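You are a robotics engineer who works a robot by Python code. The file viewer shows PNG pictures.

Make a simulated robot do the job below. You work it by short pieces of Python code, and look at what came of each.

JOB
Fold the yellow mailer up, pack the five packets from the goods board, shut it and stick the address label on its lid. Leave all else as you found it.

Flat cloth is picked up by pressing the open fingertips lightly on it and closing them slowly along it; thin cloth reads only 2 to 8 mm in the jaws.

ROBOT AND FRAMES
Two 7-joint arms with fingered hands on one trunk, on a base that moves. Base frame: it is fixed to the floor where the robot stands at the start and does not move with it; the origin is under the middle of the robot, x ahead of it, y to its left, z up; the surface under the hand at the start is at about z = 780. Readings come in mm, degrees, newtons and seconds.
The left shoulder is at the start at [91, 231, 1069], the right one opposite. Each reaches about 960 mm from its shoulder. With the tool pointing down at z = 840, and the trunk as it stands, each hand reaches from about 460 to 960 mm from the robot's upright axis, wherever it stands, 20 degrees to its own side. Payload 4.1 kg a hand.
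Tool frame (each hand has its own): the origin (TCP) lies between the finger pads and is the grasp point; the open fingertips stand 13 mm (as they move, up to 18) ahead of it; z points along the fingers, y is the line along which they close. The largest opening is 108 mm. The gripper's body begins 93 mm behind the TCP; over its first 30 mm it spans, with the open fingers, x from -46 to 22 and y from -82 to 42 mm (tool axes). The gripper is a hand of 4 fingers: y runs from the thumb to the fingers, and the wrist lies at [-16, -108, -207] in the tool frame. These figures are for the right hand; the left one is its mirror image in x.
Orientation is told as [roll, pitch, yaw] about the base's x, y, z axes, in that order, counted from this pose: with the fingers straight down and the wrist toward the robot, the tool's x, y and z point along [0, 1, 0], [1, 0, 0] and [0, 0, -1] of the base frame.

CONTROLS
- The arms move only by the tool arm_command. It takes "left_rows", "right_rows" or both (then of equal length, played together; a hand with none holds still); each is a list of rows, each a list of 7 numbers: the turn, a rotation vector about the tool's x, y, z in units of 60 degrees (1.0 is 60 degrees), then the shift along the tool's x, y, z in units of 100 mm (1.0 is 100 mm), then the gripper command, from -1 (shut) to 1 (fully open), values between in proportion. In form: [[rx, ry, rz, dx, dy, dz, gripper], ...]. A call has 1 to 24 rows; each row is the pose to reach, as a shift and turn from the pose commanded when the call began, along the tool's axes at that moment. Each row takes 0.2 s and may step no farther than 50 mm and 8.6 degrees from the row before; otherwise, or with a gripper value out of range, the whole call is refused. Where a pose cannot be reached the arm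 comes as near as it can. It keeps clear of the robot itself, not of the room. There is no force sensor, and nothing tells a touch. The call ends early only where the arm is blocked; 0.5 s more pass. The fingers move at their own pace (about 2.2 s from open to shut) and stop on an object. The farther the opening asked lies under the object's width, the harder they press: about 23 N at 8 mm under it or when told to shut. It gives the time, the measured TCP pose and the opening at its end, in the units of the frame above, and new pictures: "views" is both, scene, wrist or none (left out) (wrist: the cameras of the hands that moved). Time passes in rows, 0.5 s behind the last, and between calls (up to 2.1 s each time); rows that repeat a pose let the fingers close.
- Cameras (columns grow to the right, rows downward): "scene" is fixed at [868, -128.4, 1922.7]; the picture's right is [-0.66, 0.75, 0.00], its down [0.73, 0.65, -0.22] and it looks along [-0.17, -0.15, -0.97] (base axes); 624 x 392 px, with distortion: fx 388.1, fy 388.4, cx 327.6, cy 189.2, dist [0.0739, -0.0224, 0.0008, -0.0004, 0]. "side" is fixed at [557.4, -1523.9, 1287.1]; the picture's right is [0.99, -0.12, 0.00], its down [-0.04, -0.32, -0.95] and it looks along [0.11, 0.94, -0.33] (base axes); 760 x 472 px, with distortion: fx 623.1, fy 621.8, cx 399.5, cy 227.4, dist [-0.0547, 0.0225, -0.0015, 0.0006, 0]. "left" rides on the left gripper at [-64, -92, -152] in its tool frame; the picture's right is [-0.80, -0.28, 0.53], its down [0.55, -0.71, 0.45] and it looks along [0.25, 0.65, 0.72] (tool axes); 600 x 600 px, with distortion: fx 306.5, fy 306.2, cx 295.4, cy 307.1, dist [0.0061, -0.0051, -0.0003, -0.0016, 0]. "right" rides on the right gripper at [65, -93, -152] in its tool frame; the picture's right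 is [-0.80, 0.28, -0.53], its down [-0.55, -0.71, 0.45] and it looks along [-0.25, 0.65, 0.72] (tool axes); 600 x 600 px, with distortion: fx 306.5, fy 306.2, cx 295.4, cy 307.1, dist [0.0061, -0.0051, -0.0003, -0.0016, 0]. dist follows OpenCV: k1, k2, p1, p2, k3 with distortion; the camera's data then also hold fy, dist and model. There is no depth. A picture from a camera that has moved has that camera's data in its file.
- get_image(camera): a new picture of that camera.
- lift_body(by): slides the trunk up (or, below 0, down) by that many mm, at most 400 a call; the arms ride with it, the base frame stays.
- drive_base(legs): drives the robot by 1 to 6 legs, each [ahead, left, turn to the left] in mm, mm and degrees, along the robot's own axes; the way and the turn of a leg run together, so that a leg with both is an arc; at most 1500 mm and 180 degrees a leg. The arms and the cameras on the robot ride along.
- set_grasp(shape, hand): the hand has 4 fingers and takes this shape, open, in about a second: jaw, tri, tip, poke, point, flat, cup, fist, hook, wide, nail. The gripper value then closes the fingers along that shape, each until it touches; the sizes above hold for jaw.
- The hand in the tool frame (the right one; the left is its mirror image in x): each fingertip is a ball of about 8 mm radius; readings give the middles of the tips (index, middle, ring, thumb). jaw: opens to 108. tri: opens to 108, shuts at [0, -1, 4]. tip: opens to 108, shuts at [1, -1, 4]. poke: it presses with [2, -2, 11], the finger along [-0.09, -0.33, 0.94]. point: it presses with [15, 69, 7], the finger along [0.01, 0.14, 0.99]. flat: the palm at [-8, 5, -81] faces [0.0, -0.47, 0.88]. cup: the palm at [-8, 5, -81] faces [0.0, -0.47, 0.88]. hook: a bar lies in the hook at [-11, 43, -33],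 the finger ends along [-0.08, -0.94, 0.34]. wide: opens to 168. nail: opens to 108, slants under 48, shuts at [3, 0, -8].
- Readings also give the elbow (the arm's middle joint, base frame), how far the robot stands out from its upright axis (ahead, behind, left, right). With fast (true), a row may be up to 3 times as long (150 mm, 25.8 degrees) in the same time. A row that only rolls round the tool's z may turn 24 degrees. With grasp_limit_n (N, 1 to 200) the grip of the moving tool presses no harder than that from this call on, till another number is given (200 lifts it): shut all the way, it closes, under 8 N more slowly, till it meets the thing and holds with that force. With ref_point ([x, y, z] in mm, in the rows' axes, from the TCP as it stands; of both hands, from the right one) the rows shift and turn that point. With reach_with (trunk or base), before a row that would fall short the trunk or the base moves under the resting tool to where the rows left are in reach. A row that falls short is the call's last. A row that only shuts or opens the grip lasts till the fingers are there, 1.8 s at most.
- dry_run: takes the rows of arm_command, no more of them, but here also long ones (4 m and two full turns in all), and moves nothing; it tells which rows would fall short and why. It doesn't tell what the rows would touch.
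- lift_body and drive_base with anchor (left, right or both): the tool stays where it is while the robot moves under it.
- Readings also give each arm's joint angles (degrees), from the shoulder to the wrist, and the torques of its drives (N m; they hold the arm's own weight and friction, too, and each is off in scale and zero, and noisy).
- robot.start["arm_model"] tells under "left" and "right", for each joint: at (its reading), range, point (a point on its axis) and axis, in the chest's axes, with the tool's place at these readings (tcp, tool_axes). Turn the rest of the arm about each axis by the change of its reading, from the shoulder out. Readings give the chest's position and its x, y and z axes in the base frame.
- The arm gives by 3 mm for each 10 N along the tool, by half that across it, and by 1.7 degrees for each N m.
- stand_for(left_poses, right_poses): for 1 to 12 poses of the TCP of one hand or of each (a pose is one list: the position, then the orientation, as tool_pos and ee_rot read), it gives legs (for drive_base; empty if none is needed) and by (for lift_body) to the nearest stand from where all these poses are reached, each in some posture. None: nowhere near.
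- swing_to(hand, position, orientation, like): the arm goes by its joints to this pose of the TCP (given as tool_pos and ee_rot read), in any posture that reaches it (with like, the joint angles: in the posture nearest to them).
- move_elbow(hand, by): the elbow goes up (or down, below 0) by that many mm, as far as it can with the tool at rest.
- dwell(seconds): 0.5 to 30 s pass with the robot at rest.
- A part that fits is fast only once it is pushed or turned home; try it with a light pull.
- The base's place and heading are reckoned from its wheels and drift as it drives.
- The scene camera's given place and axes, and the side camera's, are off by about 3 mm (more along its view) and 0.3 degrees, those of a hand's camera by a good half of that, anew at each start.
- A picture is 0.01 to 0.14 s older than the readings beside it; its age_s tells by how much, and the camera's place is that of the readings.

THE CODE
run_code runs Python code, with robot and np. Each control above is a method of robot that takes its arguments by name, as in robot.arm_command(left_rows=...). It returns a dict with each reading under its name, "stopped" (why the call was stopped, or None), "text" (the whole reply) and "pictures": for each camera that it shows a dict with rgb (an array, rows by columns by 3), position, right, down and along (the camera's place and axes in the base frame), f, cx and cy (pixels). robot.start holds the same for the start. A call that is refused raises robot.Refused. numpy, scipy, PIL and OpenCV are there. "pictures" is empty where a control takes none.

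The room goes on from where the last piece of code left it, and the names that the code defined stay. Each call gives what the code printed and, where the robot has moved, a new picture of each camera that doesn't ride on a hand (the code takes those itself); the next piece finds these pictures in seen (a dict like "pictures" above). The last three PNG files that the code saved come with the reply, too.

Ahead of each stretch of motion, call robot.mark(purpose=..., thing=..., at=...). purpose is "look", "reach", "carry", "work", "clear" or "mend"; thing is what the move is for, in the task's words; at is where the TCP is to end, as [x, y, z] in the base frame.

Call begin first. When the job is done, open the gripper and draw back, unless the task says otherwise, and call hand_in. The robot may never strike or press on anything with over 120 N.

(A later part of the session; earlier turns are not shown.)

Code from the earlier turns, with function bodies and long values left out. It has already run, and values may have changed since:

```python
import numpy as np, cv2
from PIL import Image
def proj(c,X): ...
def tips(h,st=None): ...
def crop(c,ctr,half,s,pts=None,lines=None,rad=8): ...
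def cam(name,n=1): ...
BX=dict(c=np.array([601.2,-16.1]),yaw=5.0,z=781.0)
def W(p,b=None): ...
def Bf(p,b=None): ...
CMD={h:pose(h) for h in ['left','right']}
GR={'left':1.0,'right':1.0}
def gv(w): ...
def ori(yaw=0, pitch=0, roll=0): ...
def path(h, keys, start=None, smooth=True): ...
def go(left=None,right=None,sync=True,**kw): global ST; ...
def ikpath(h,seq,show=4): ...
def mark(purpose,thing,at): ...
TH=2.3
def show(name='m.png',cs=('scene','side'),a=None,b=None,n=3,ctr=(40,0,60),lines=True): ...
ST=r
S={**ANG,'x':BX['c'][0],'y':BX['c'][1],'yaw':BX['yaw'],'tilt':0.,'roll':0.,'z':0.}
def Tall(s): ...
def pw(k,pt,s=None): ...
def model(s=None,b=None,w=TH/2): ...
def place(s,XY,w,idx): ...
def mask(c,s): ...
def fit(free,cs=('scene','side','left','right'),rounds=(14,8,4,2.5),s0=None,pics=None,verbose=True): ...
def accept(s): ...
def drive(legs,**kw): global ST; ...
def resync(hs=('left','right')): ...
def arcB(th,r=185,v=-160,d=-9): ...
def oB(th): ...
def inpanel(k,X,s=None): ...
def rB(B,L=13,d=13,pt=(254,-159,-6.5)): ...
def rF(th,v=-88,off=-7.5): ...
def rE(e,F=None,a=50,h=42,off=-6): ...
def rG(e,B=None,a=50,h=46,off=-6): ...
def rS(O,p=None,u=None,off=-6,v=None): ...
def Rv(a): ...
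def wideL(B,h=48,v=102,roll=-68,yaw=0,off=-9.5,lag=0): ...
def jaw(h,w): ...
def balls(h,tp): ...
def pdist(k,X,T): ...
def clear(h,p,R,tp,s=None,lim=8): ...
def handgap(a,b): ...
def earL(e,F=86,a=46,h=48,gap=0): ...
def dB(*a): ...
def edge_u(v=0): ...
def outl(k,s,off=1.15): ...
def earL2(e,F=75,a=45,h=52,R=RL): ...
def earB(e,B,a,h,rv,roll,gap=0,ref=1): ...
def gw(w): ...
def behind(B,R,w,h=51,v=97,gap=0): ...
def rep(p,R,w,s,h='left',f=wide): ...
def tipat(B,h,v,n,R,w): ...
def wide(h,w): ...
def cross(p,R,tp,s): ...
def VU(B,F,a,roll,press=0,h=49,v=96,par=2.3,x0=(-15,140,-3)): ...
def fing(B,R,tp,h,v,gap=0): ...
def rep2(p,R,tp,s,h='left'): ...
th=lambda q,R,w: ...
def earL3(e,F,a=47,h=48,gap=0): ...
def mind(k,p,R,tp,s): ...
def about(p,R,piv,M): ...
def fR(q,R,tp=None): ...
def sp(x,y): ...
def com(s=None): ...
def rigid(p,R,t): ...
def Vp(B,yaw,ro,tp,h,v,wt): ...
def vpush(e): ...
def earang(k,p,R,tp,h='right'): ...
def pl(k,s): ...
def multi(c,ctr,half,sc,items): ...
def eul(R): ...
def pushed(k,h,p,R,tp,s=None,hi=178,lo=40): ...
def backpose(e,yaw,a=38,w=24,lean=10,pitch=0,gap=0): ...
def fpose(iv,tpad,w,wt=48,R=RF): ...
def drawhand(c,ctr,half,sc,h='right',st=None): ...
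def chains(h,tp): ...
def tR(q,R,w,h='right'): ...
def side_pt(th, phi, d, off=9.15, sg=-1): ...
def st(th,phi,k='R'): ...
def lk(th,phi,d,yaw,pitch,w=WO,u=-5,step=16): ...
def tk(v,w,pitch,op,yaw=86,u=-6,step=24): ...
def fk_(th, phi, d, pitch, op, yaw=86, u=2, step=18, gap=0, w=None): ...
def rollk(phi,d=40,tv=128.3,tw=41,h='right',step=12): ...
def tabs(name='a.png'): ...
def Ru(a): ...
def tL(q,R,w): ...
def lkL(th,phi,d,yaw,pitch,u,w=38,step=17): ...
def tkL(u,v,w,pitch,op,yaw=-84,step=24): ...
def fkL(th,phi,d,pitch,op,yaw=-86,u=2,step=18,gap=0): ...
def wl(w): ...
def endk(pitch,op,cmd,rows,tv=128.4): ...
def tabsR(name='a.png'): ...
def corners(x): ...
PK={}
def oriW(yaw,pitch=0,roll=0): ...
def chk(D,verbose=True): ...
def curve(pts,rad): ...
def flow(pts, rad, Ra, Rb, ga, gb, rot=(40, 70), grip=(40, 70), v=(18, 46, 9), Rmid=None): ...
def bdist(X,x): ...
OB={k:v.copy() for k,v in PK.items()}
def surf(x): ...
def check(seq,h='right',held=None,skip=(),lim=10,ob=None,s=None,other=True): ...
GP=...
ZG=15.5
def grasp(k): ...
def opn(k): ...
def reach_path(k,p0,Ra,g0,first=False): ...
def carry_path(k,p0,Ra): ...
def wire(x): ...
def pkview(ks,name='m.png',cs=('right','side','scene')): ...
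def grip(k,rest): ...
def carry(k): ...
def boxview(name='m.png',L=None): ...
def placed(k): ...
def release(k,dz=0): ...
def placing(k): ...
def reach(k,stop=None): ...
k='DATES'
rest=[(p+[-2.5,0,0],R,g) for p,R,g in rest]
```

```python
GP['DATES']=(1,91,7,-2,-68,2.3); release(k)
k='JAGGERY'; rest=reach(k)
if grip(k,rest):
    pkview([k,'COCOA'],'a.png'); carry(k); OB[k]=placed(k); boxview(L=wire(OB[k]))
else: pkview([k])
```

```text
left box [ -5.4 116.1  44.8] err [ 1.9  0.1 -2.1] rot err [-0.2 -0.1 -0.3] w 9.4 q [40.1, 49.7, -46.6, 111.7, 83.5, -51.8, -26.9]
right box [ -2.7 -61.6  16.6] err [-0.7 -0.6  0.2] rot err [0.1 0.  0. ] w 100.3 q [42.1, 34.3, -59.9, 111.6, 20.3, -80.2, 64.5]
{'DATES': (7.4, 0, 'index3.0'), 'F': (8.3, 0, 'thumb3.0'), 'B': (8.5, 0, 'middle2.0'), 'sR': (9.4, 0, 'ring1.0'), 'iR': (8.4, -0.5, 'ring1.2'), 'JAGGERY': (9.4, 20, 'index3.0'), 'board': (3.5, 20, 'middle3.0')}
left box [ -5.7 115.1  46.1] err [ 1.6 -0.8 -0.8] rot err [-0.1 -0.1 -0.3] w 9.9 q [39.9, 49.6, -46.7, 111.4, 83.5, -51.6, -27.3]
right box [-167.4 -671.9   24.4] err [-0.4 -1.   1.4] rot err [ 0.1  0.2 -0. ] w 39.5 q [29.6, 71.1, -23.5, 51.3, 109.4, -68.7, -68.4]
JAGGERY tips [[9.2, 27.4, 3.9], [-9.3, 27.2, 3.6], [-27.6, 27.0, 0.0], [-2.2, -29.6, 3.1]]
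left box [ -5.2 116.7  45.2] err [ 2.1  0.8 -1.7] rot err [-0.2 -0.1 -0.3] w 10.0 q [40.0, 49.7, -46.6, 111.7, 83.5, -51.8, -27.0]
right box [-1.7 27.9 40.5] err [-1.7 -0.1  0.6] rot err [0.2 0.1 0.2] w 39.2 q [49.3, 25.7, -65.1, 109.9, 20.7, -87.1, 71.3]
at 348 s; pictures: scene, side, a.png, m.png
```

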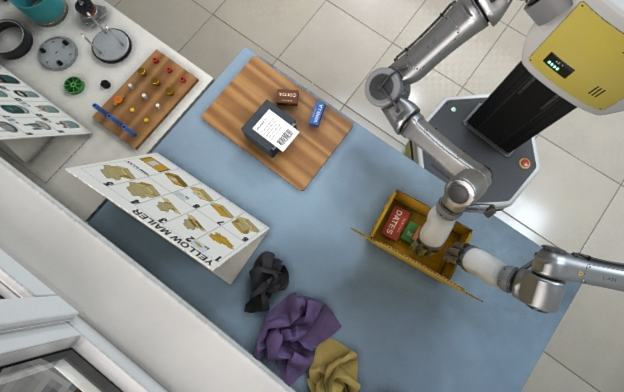

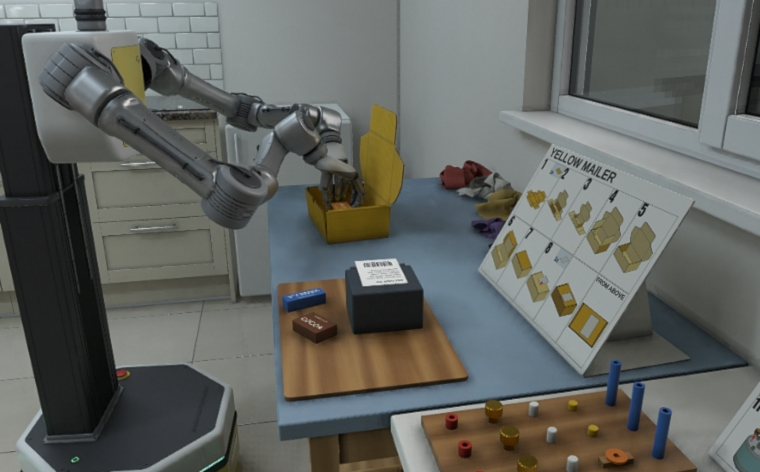

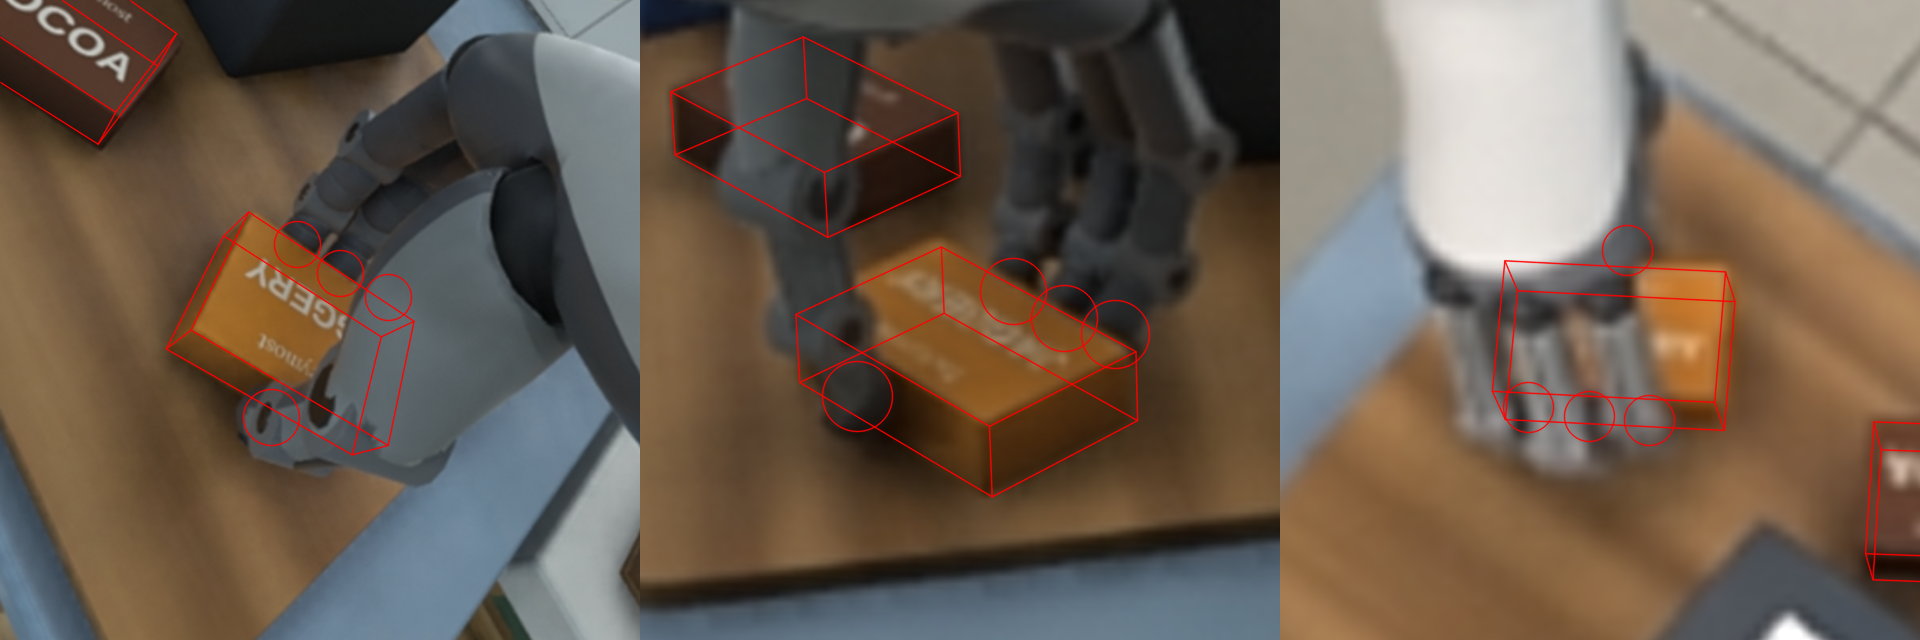

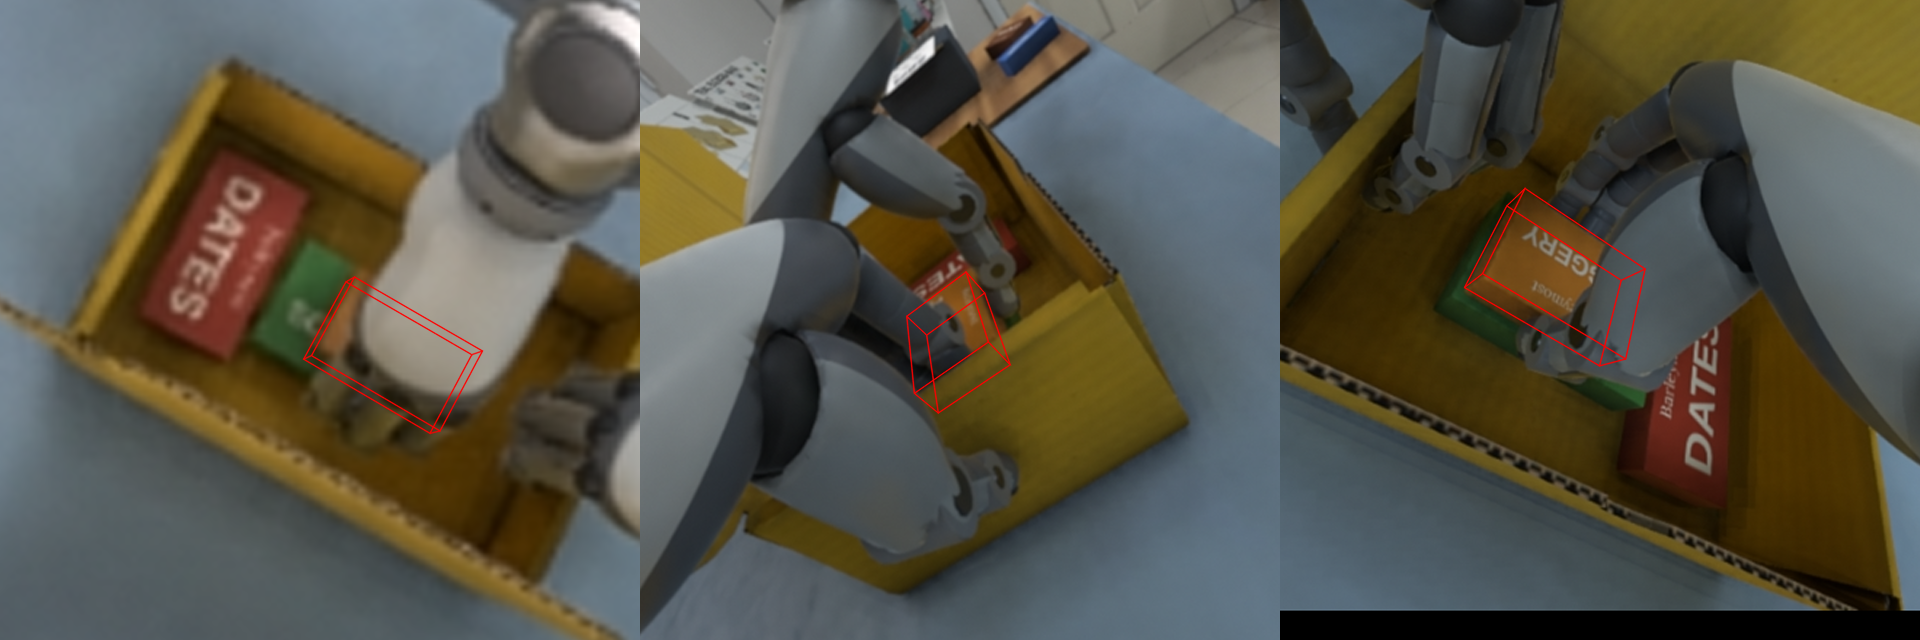

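```python
release(k)
def opn(k): return gv(min(108,GP[k][1]+(17 if k=='VANILLA' else 20)))
GP['VANILLA']=(24.9,75,1,0,-28.5,25.8)
k='VANILLA'; rest=reach(k)
if grip(k,rest):
    pkview([k,'COCOA'],'a.png'); carry(k); OB[k]=placed(k); boxview(L=wire(OB[k]))
else: pkview([k])
```

```text
left box [ -5.1 116.6  45.4] err [ 2.2  0.7 -1.5] rot err [-0.2 -0.1 -0.4] w 10.0 q [40.1, 49.7, -46.6, 111.7, 83.5, -51.8, -27.0]
right box [-0.8 26.8 41.7] err [-0.8 -1.2  1.8] rot err [0.2 0.2 0.2] w 52.1 q [49.3, 25.7, -65.1, 109.8, 20.7, -87.1, 71.3]
{'bar': (7.6, 15.5, 'ring1.0'), 'disp': (8.5, 15, 'ring1.0'), 'VANILLA': (6.7, 16, 'thumb2.5'), 'board': (3.5, 16, 'middle3.0')}
left box [ -4.9 114.   44.1] err [ 2.4 -1.9 -2.8] rot err [-0.1 -0.1 -0.3] w 10.0 q [40.1, 49.6, -46.6, 111.5, 83.6, -51.8, -27.1]
right box [-178.3 -439.6   23.2] err [-1.   0.   0.2] rot err [ 0.2  0.1 -0.1] w 73.6 q [8.7, 88.0, -36.7, 116.2, 65.5, -29.2, 14.3]
VANILLA tips [[8.1, 42.4, 5.3], [-9.2, 42.2, 3.5], [-27.0, 37.7, 0.6], [-4.9, -43.8, 2.6]]
left box [ -6.7 116.4  46.1] err [ 0.6  0.4 -0.8] rot err [-0.2 -0.1 -0.3] w 9.9 q [40.1, 49.7, -46.6, 111.7, 83.5, -51.8, -26.9]
right box [ -1.4 -28.6  42.5] err [-1.4 -1.1  2.6] rot err [0.2 0.2 0. ] w 73.9 q [46.6, 32.2, -62.0, 112.9, 22.3, -84.2, 68.1]
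at 361 s; pictures: scene, side, a.png, m.png
```

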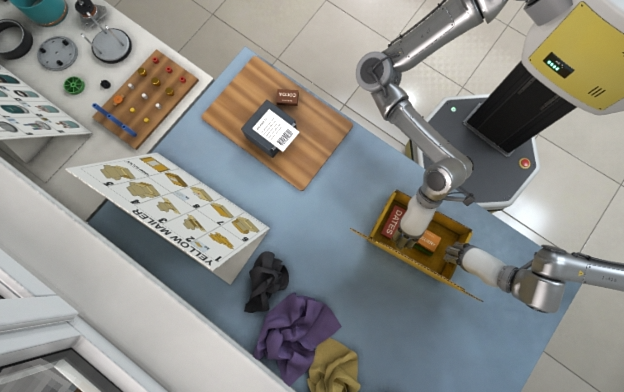

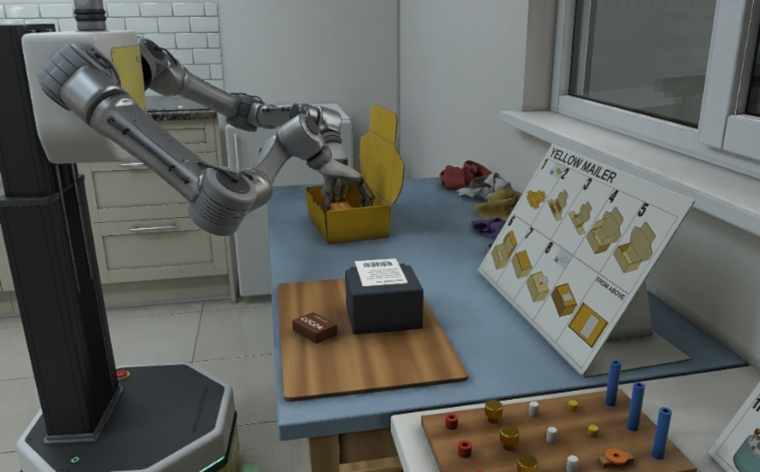

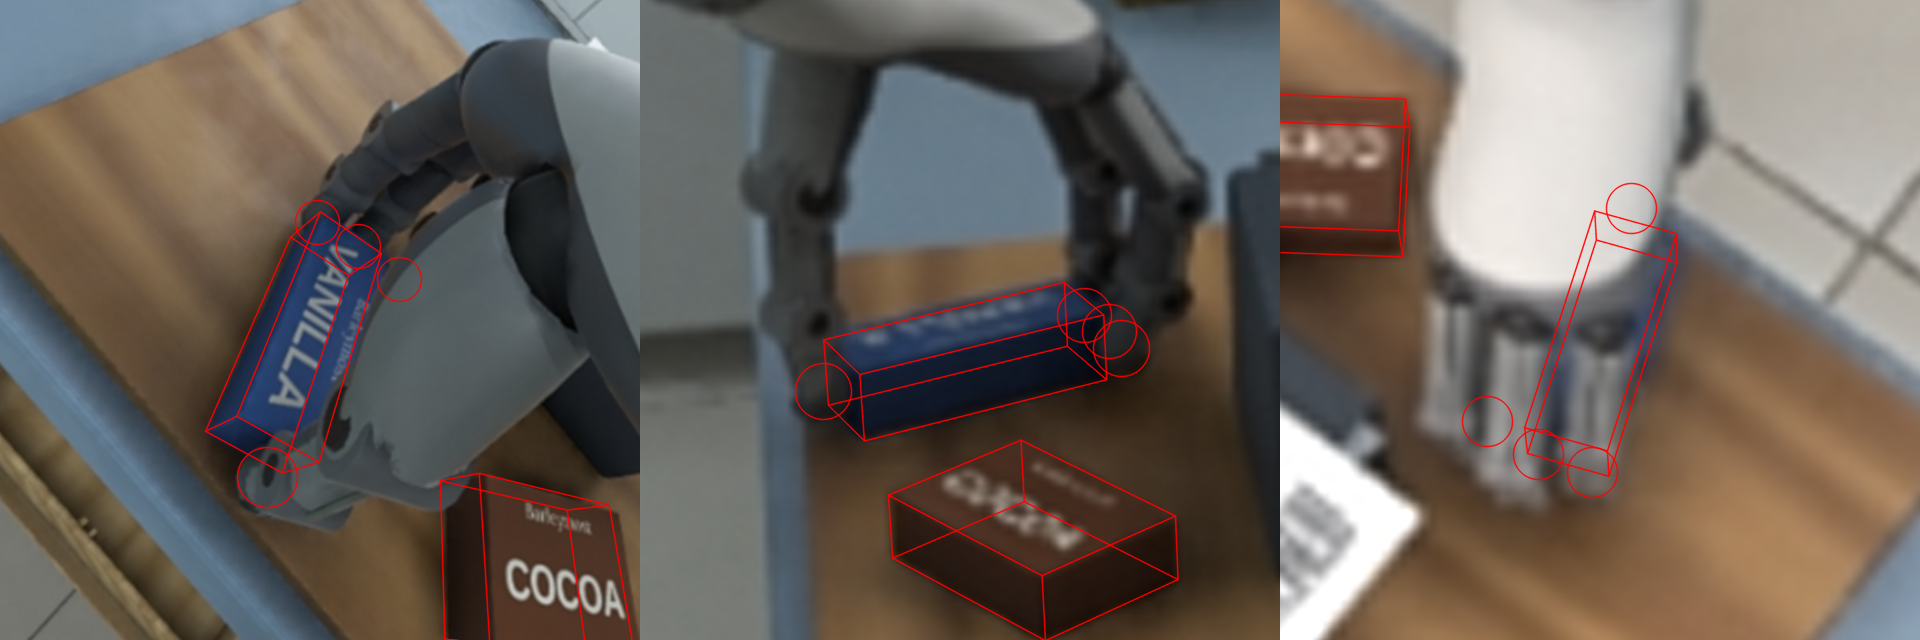

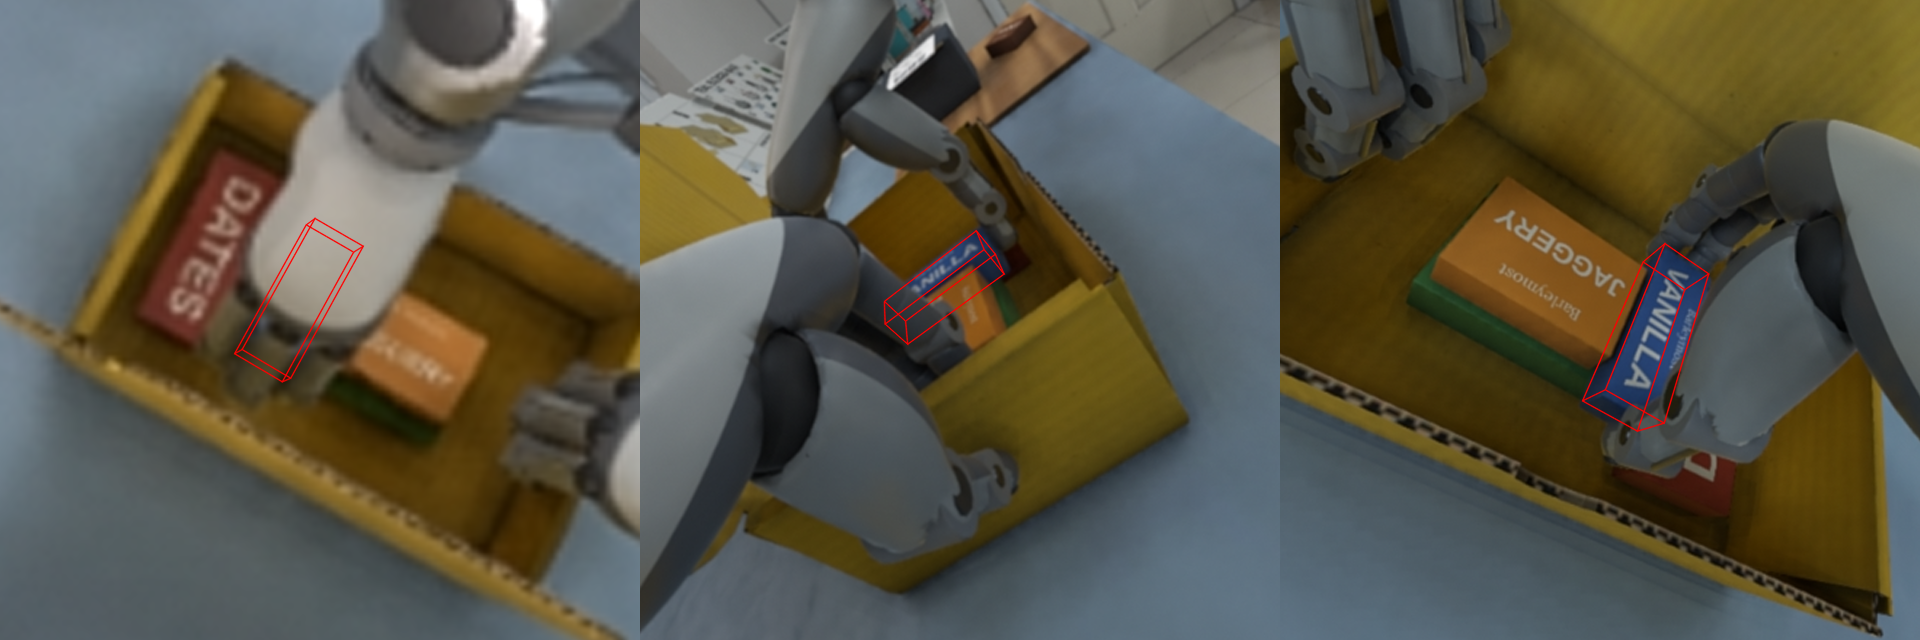

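```python
release(k); OB['VANILLA'][:2]+=dB(-1,-1,0)[:2]
GP['COCOA']=(-50.6,63,6,-2,-69.5,25)
k='COCOA'; rest=reach(k)
if grip(k,rest):
    pkview([k],'a.png'); carry(k); OB[k]=placed(k); boxview(L=wire(OB[k]))
else: pkview([k])
```

```text
left box [ -6.6 116.3  46.2] err [ 0.7  0.3 -0.7] rot err [-0.2 -0.1 -0.4] w 10.0 q [40.1, 49.7, -46.6, 111.7, 83.5, -51.8, -27.0]
right box [ -2.9 -28.3  41.9] err [-2.9 -0.8  2. ] rot err [0.1 0.3 0. ] w 86.7 q [46.5, 32.2, -62.0, 112.8, 22.2, -84.2, 68.1]
{'COCOA': (9.0, 17, 'thumb2.7'), 'board': (3.5, 17, 'middle3.0')}
left box [ -6.6 114.4  44.5] err [ 0.8 -1.5 -2.4] rot err [-0.1 -0.1 -0.3] w 10.3 q [40.1, 49.6, -46.6, 111.5, 83.6, -51.8, -27.1]
right box [-173.2 -547.6   24. ] err [-0.8 -0.3  1. ] rot err [ 0.2 -0.1  0.2] w 59.1 q [7.5, 72.9, -26.7, 109.7, 29.4, -74.1, 88.6]
COCOA tips [[8.6, 36.6, 4.3], [-8.7, 36.2, 4.1], [-27.4, 36.0, -0.2], [-3.2, -40.3, 3.8]]
left box [ -5.5 116.9  46. ] err [ 1.9  0.9 -0.9] rot err [-0.2 -0.1 -0.4] w 10.3 q [40.1, 49.7, -46.6, 111.7, 83.5, -51.8, -26.9]
right box [ -1.8 -65.6  40.2] err [ 0.2 -2.1  1.1] rot err [0.1 0.3 0.1] w 59.1 q [44.4, 36.2, -59.5, 114.0, 23.6, -81.8, 65.0]
at 373 s; pictures: scene, side, a.png, m.png
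```

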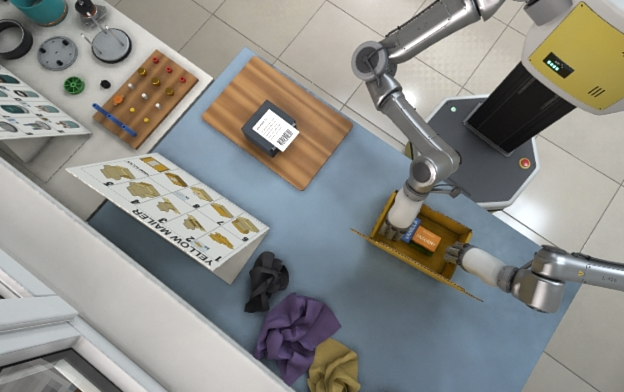

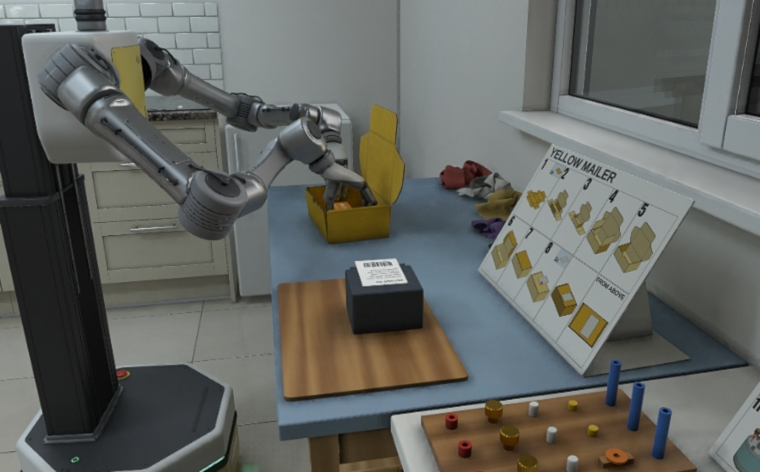

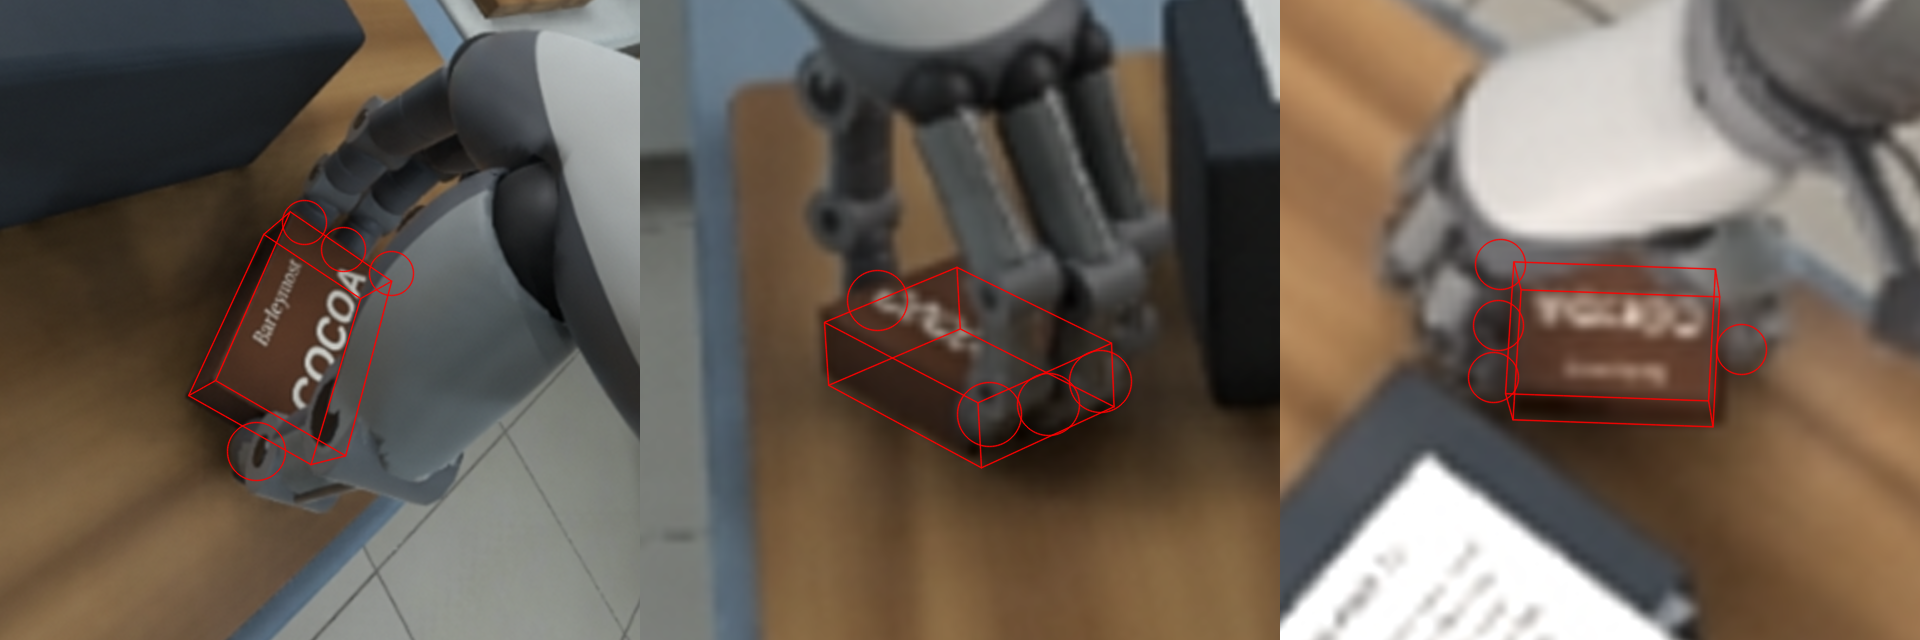

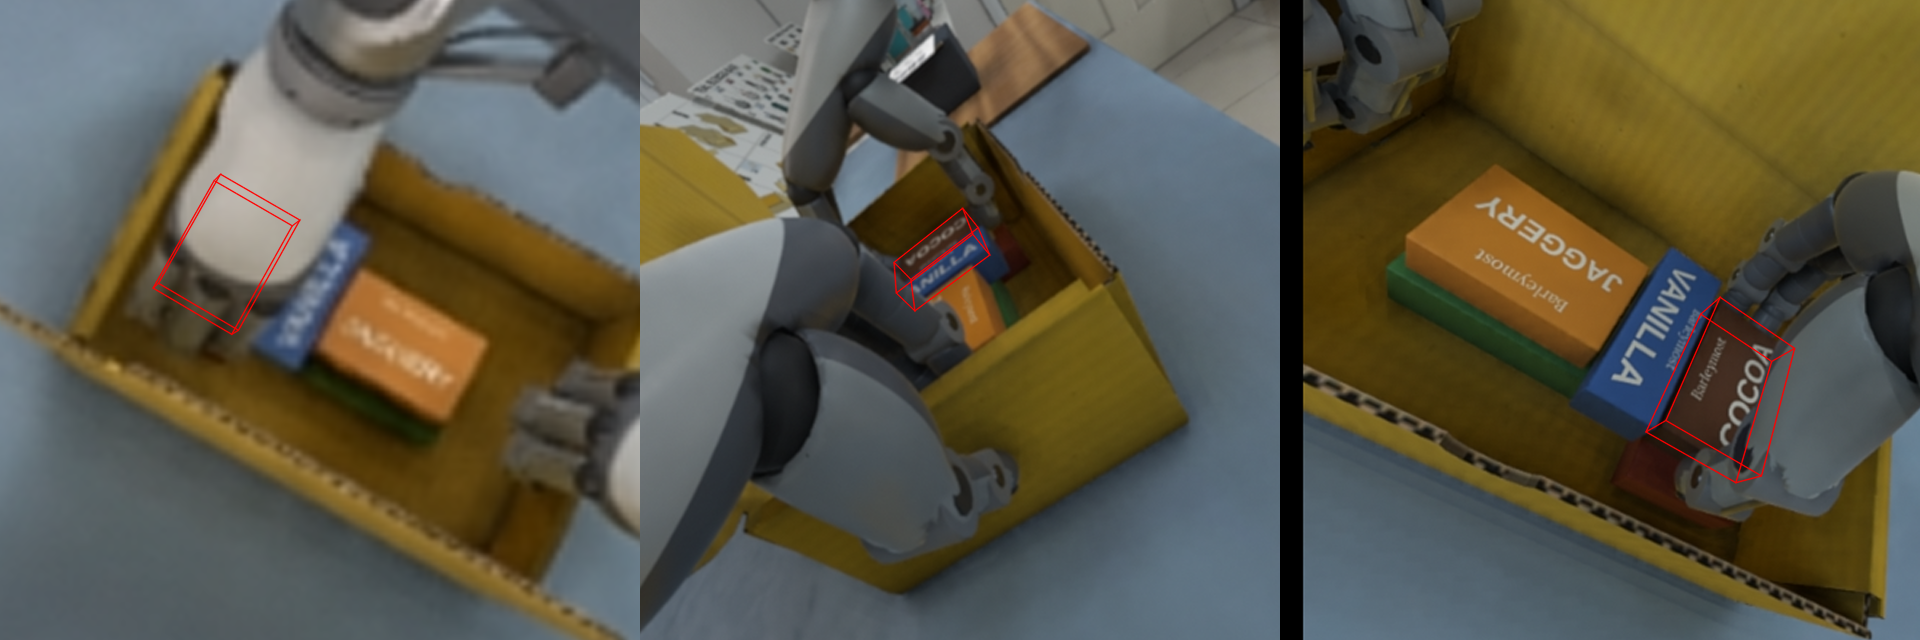

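```python
accept(fit(['x','y','yaw','F','B','L'],cs=('scene','side'),rounds=(4,2.5)))
def lidpt(r,v,f,s=None): return pw('L',(152+r,v,TH/2+f),s)
print(Bf(lidpt(0,0,0)),Bf(lidpt(100,0,0)),Bf(lidpt(100,0,10)))
def flapk(h,f,s_,r,op,step=14,rows=1e-3,cmd=None,roll=80):
    sg=-1 if h=='right' else 1; R=Rv(4)@ori(0,0,-sg*roll); t=jaw(h,op) if h=='right' else wl(op); G=gv if h=='right' else gw
    return (lidpt(r,sg*(107+s_),f)-R@t[3],R,G(op if cmd is None else cmd),step,rows)
FP=[(-22,46,42,50),(0,44,42,50),(27,43,44,50),(42,30,52,50),(51,10,62,50),(50,-12,72,46),(42,-32,82,35),(29,-46,88,22),(19,-52,92,12)]
for a in FP:
    p,R,g=flapk('right',*a)[:3]; t=jaw('right',a[3]); pu=pushed('dR','right',p,R,t,lo=-10)
    print(a,Bf(t@R.T+p).round(0).tolist(),pu,[c for c in clear('right',p,R,t,lim=12) if c[:2]!='dR'])
p0,Ra=CMD['right']; k0=flapk('right',*FP[0]); out=k0[0]+dB(0,-44,3)
sA=flow([p0,np.r_[p0[:2],781+125],W((5,-205,135)),out+dB(-45,-4,4),out+dB(4,0,0),k0[0]],[(30,50),(50,40),(30,20),(18,18)],Ra,k0[1],gv(72),gv(50),rot=(75,70),grip=(90,90),v=(18,36,12))
print(len(sA),check(sA,lim=14)); _=ikpath('right',sA+path('right',[flapk('right',*a) for a in FP[1:]],start=sA[-1]),4)
```

```text
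x=609.5(0.2) y=-14.3(0.2) yaw=12.1(0.1) F=85.0(0.3) B=83.2(0.3) L=1.9(0.5) n [301, 304] res 0.62
[83.29  0.   78.59] [ 91.83   0.   178.23] [ 81.87   0.   179.08]
(-22, 46, 42, 50) [[175.0, -149.0, 125.0], [174.0, -153.0, 106.0], [173.0, -160.0, 89.0], [109.0, -153.0, 119.0]] (-9, 'thumb2.2', [199.0, -170.0, -8.0]) []
(0, 44, 42, 50) [[153.0, -147.0, 127.0], [152.0, -151.0, 108.0], [151.0, -158.0, 91.0], [87.0, -151.0, 120.0]] (13, 'thumb2.2', [199.0, -165.0, -9.0]) []
(27, 43, 44, 50) [[127.0, -146.0, 131.0], [126.0, -150.0, 112.0], [124.0, -157.0, 95.0], [60.0, -150.0, 125.0]] (42, 'thumb3.0', [196.0, -157.0, -8.0]) []
(42, 30, 52, 50) [[112.0, -133.0, 141.0], [111.0, -137.0, 122.0], [110.0, -144.0, 105.0], [46.0, -137.0, 134.0]] (64, 'thumb3.0', [204.0, -158.0, -7.0]) []
(51, 10, 62, 50) [[104.0, -113.0, 151.0], [103.0, -117.0, 132.0], [102.0, -124.0, 115.0], [38.0, -117.0, 145.0]] (89, 'thumb3.0', [214.0, -158.0, -8.0]) ['L:index3.0 7']
(50, -12, 72, 46) [[102.0, -91.0, 161.0], [101.0, -95.0, 142.0], [100.0, -102.0, 125.0], [40.0, -95.0, 155.0]] (113, 'thumb3.0', [224.0, -158.0, -7.0]) ['L:index3.0 3']
(42, -32, 82, 35) [[100.0, -72.0, 171.0], [99.0, -75.0, 152.0], [98.0, -82.0, 134.0], [48.0, -75.0, 164.0]] (137, 'thumb3.0', [234.0, -159.0, -8.0]) ['L:index3.0 -0']
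(29, -46, 88, 22) [[101.0, -58.0, 175.0], [100.0, -61.0, 157.0], [99.0, -68.0, 139.0], [62.0, -61.0, 169.0]] (157, 'thumb3.0', [240.0, -161.0, -8.0]) ['L:index3.0 0']
(19, -52, 92, 12) [[101.0, -52.0, 178.0], [100.0, -56.0, 160.0], [99.0, -63.0, 143.0], [72.0, -55.0, 172.0]] (169, 'thumb3.0', [244.0, -162.0, -8.0]) ['L:index3.0 0']
16 {'COCOA': (11.5, 0, 'index3.0'), 'VANILLA': (9.8, -0.5, 'index3.0'), 'eBR': (11.3, -0.5, 'ring1.8'), 'sR': (8.8, 0, 'ring1.8'), 'iR': (7.8, -0.5, 'ring1.8'), 'dR': (7.3, 15, 'thumb2.0')}
0 [ 46.  36. -58. 115.  25. -84.  65.] err 0.0 elbow [ 359. -406.  976.]
4 [ 41.  46. -40. 118.  47. -72.  60.] err 0.0 elbow [ 323. -472.  996.]
8 [ 33.  48. -22.  98.  84. -56.  36.] err 0.0 elbow [ 286. -492.  980.]
12 [ 45.  30.  -9.  56. 108. -65.  12.] err 0.0 elbow [ 365. -390.  971.]
16 [ 44.  27. -12.  60. 105. -61.  15.] err 0.0 elbow [ 365. -372.  958.]
20 [ 35.  31. -13.  78. 103. -56.  25.] err 0.0 elbow [ 318. -406.  930.]
24 [ 33.  31. -17.  89.  97. -51.  35.] err 0.0 elbow [ 308. -407.  921.]
28 [ 36.  29. -20.  90.  92. -48.  40.] err 0.0 elbow [ 325. -388.  925.]
at 373 s; pictures: none, as the robot has not moved
```

```python
release('COCOA')
mark('reach','yellow mailer: right dust flap',sA[-1][0])
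if go(right=sA):
    s=path('right',[flapk('right',*a,step=11) for a in FP[1:3]])
    mark('work','yellow mailer: right dust flap',s[-1][0]); go(right=s)
S.update({'dR':25,'B':87,'L':5})
accept(fit(['x','y','yaw','F','B','L','dR'],rounds=(14,8,4,2.5)))
show('m.png',cs=('scene','side','left','right'),ctr=(20,0,90))
```

```text
left box [ -4.7 118.4  46. ] err [ 1.9  0.9 -0.9] rot err [-0.2 -0.1 -0.4] w 10.3 q [40.1, 49.7, -46.6, 111.7, 83.5, -51.8, -26.9]
right box [ -6.7 -64.   40.3] err [-0.2 -2.   1.2] rot err [0.2 0.2 0.1] w 72.1 q [44.4, 36.2, -59.5, 114.1, 23.6, -81.8, 65.1]
left box [ -4.8 118.1  46. ] err [ 1.8  0.6 -0.9] rot err [-0.1 -0.1 -0.4] w 10.3 q [40.0, 49.7, -46.7, 111.7, 83.4, -51.7, -27.1]
right box [ 142.1 -155.5  117.9] err [-0.  -0.7 -1.4] rot err [-0.   0.2  0. ] w 50.2 q [46.4, 28.0, -14.2, 55.7, 108.2, -60.0, 12.6]
left box [ -4.7 118.6  46.5] err [ 1.8  1.1 -0.4] rot err [ 0.  -0.1 -0.4] w 9.4 q [40.1, 49.7, -46.7, 111.7, 83.5, -51.9, -27.1]
right box [  93.6 -152.1  124.6] err [ 0.2 -0.3 -0.9] rot err [-0.   0.2  0. ] w 49.5 q [37.6, 33.2, -16.5, 73.7, 108.0, -54.8, 21.0]
x=594.8(0.2) y=-16.6(0.2) yaw=5.0(0.1) F=85.2(0.2) B=83.0(0.3) L=4.8(0.4) dR=10.9(0.6) n [324, 219, 176, 118] res 0.56
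at 381 s; pictures: scene, side, m.png
```

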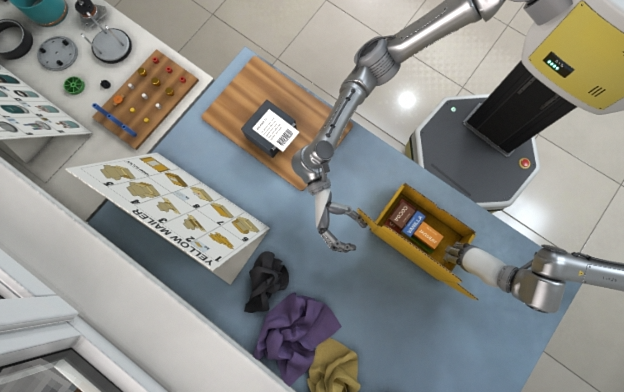

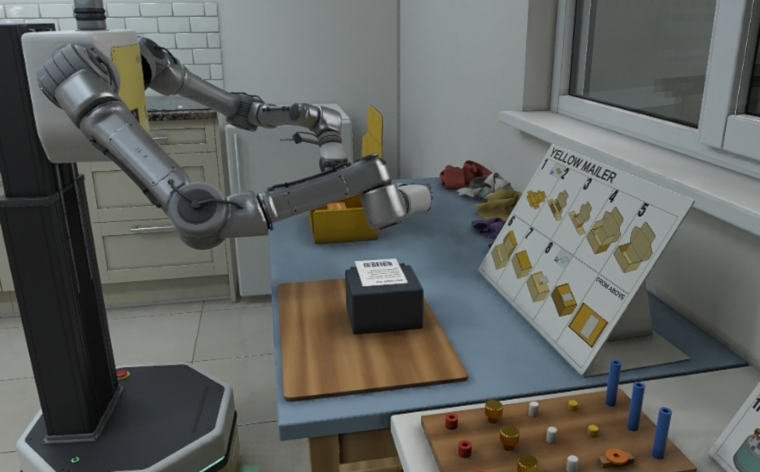

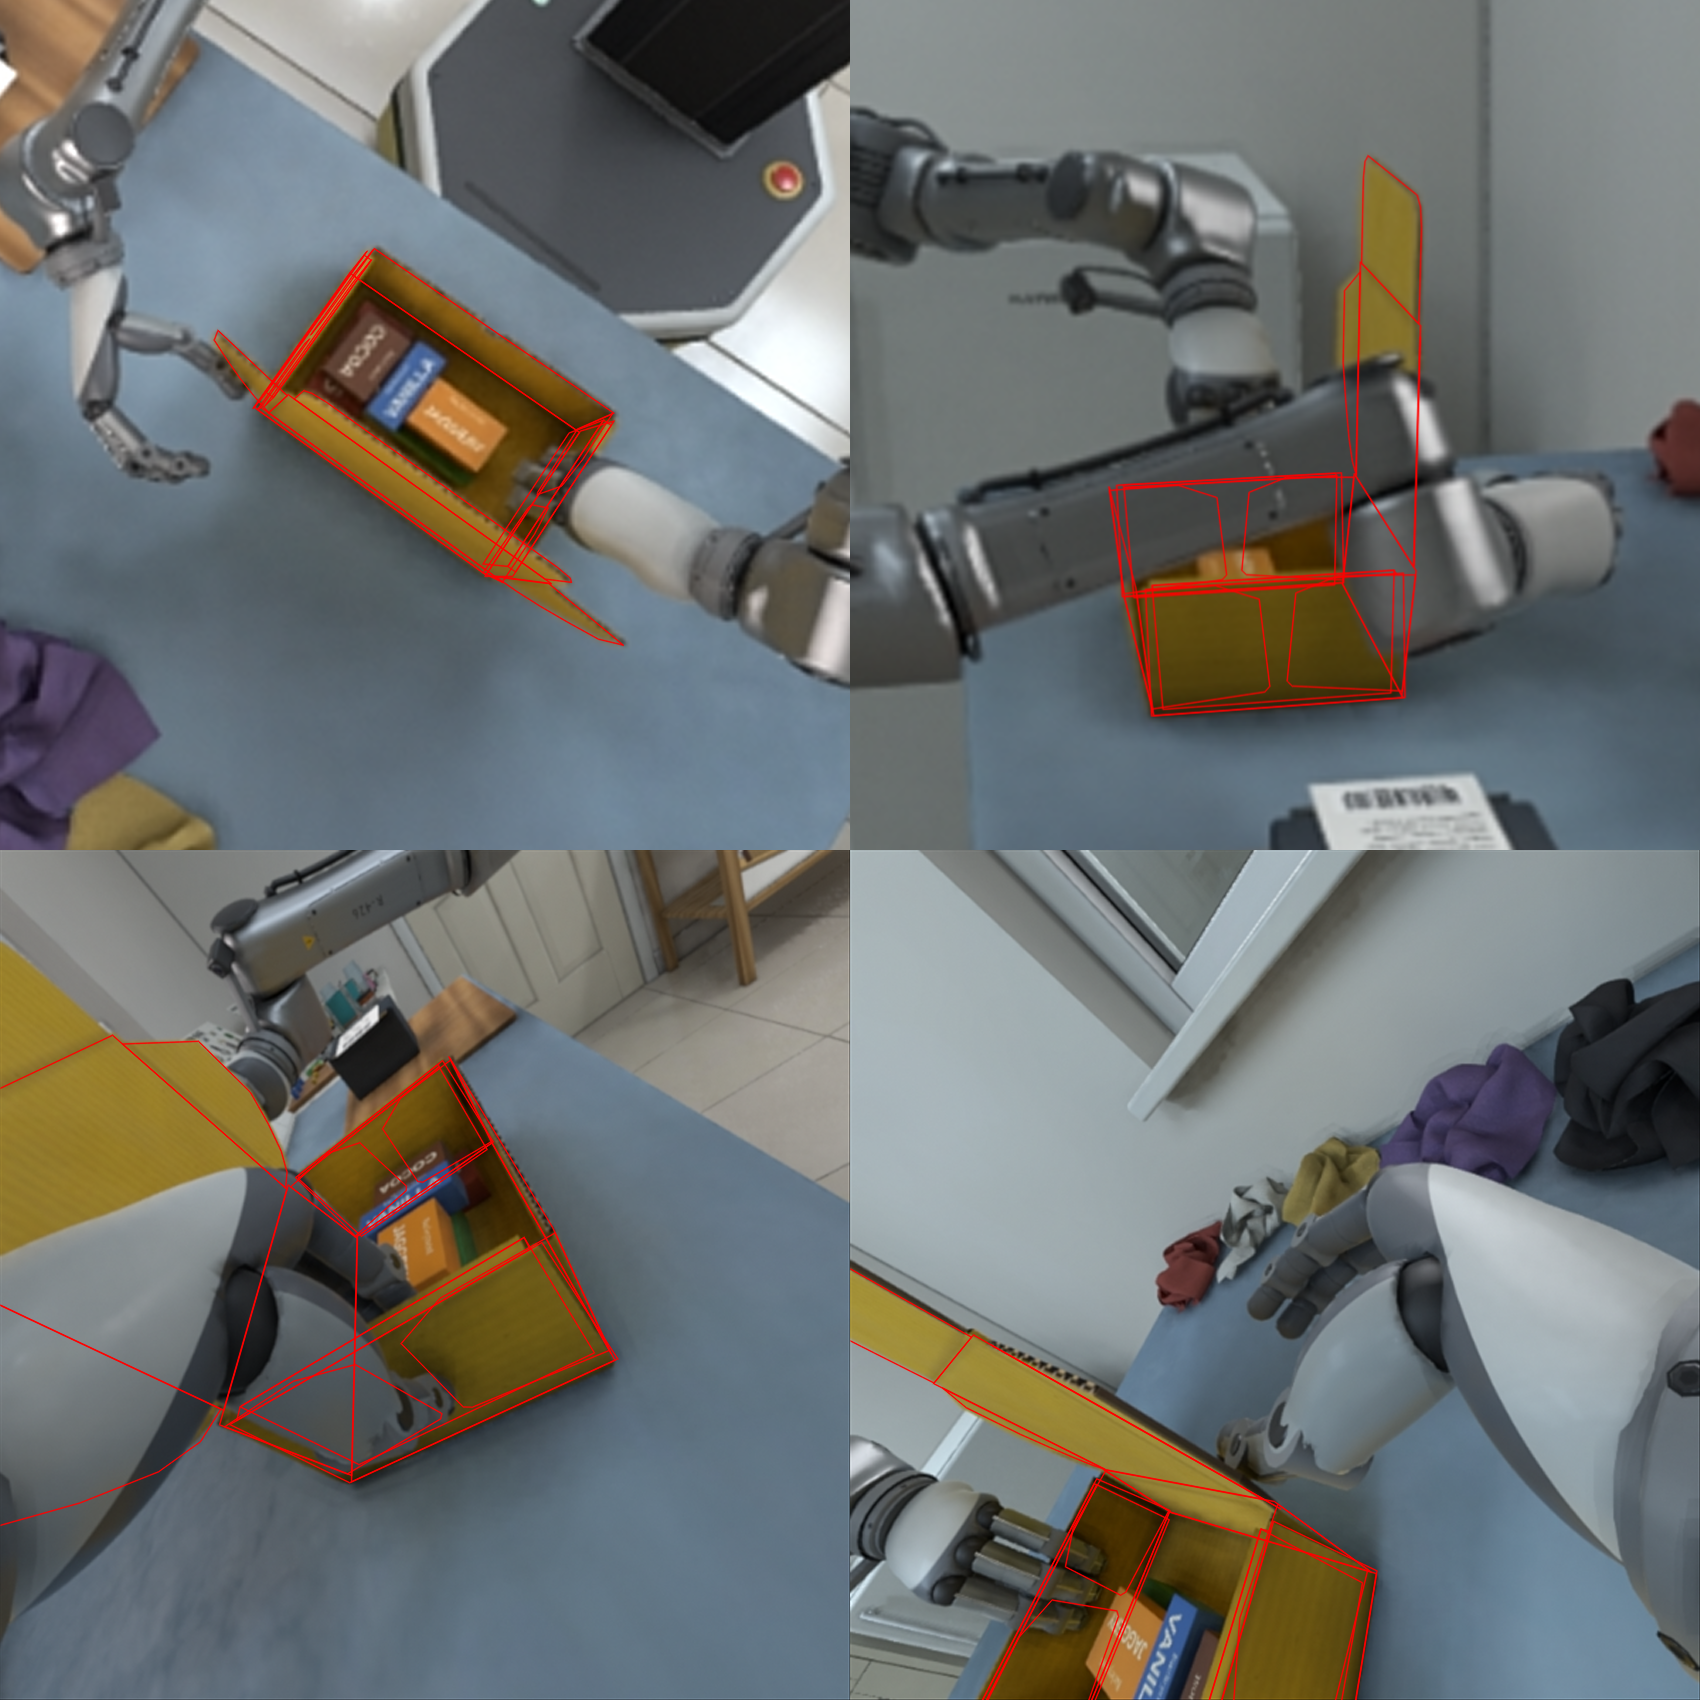

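```python
T=Tall(S); loc=np.linalg.inv(T['L'])@np.r_[tips('right')[3],1]; print('r,s,f',loc[0]-152,-loc[1]-107,loc[2]-TH/2)
for kk in ['SOYBEANS','DATES','JAGGERY','VANILLA','COCOA']: OB[kk]=placed(kk)
p,R=CMD['left']; LDOWN=4.5
mark('work','yellow mailer: right dust flap',flapk('right',38,16,50,50)[0])
sl=path('left',[(p-[0,0,LDOWN],R,None,3,2)])
sr=[(*CMD['right'],GR['right'])]*2+path('right',[flapk('right',*a,step=9) for a in [(13,39,45,50),(27,30,47,50),(38,16,50,50)]])
go(left=sl,right=sr,sync=False)
S.update({'dR':75,'L':4})
accept(fit(['x','y','yaw','F','B','L','dR'],rounds=(14,8,4,2.5)))
show('m.png',cs=('scene','side','left','right'),ctr=(20,0,90))
```

```text
r,s,f 44.75321489307544 32.71578974637484 -8.646708786408135
left box [ -4.9 117.5  45.6] err [1.3 0.6 3.2] rot err [ 0.1 -0.1 -0.8] w 10.5 q [40.1, 49.6, -46.7, 111.4, 83.9, -52.0, -27.6]
right box [  80.  -126.7  133.2] err [-0.7 -2.   2.5] rot err [-0.   0.2  0.3] w 49.9 q [27.8, 38.8, -20.9, 95.1, 98.0, -39.6, 37.7]
x=583.1(0.2) y=-18.6(0.2) yaw=-1.1(0.1) F=85.0(0.3) B=80.7(0.3) L=8.0(0.8) dR=63.0(2.1) n [262, 139, 114, 48] res 0.53
at 383 s; pictures: scene, side, m.png
```

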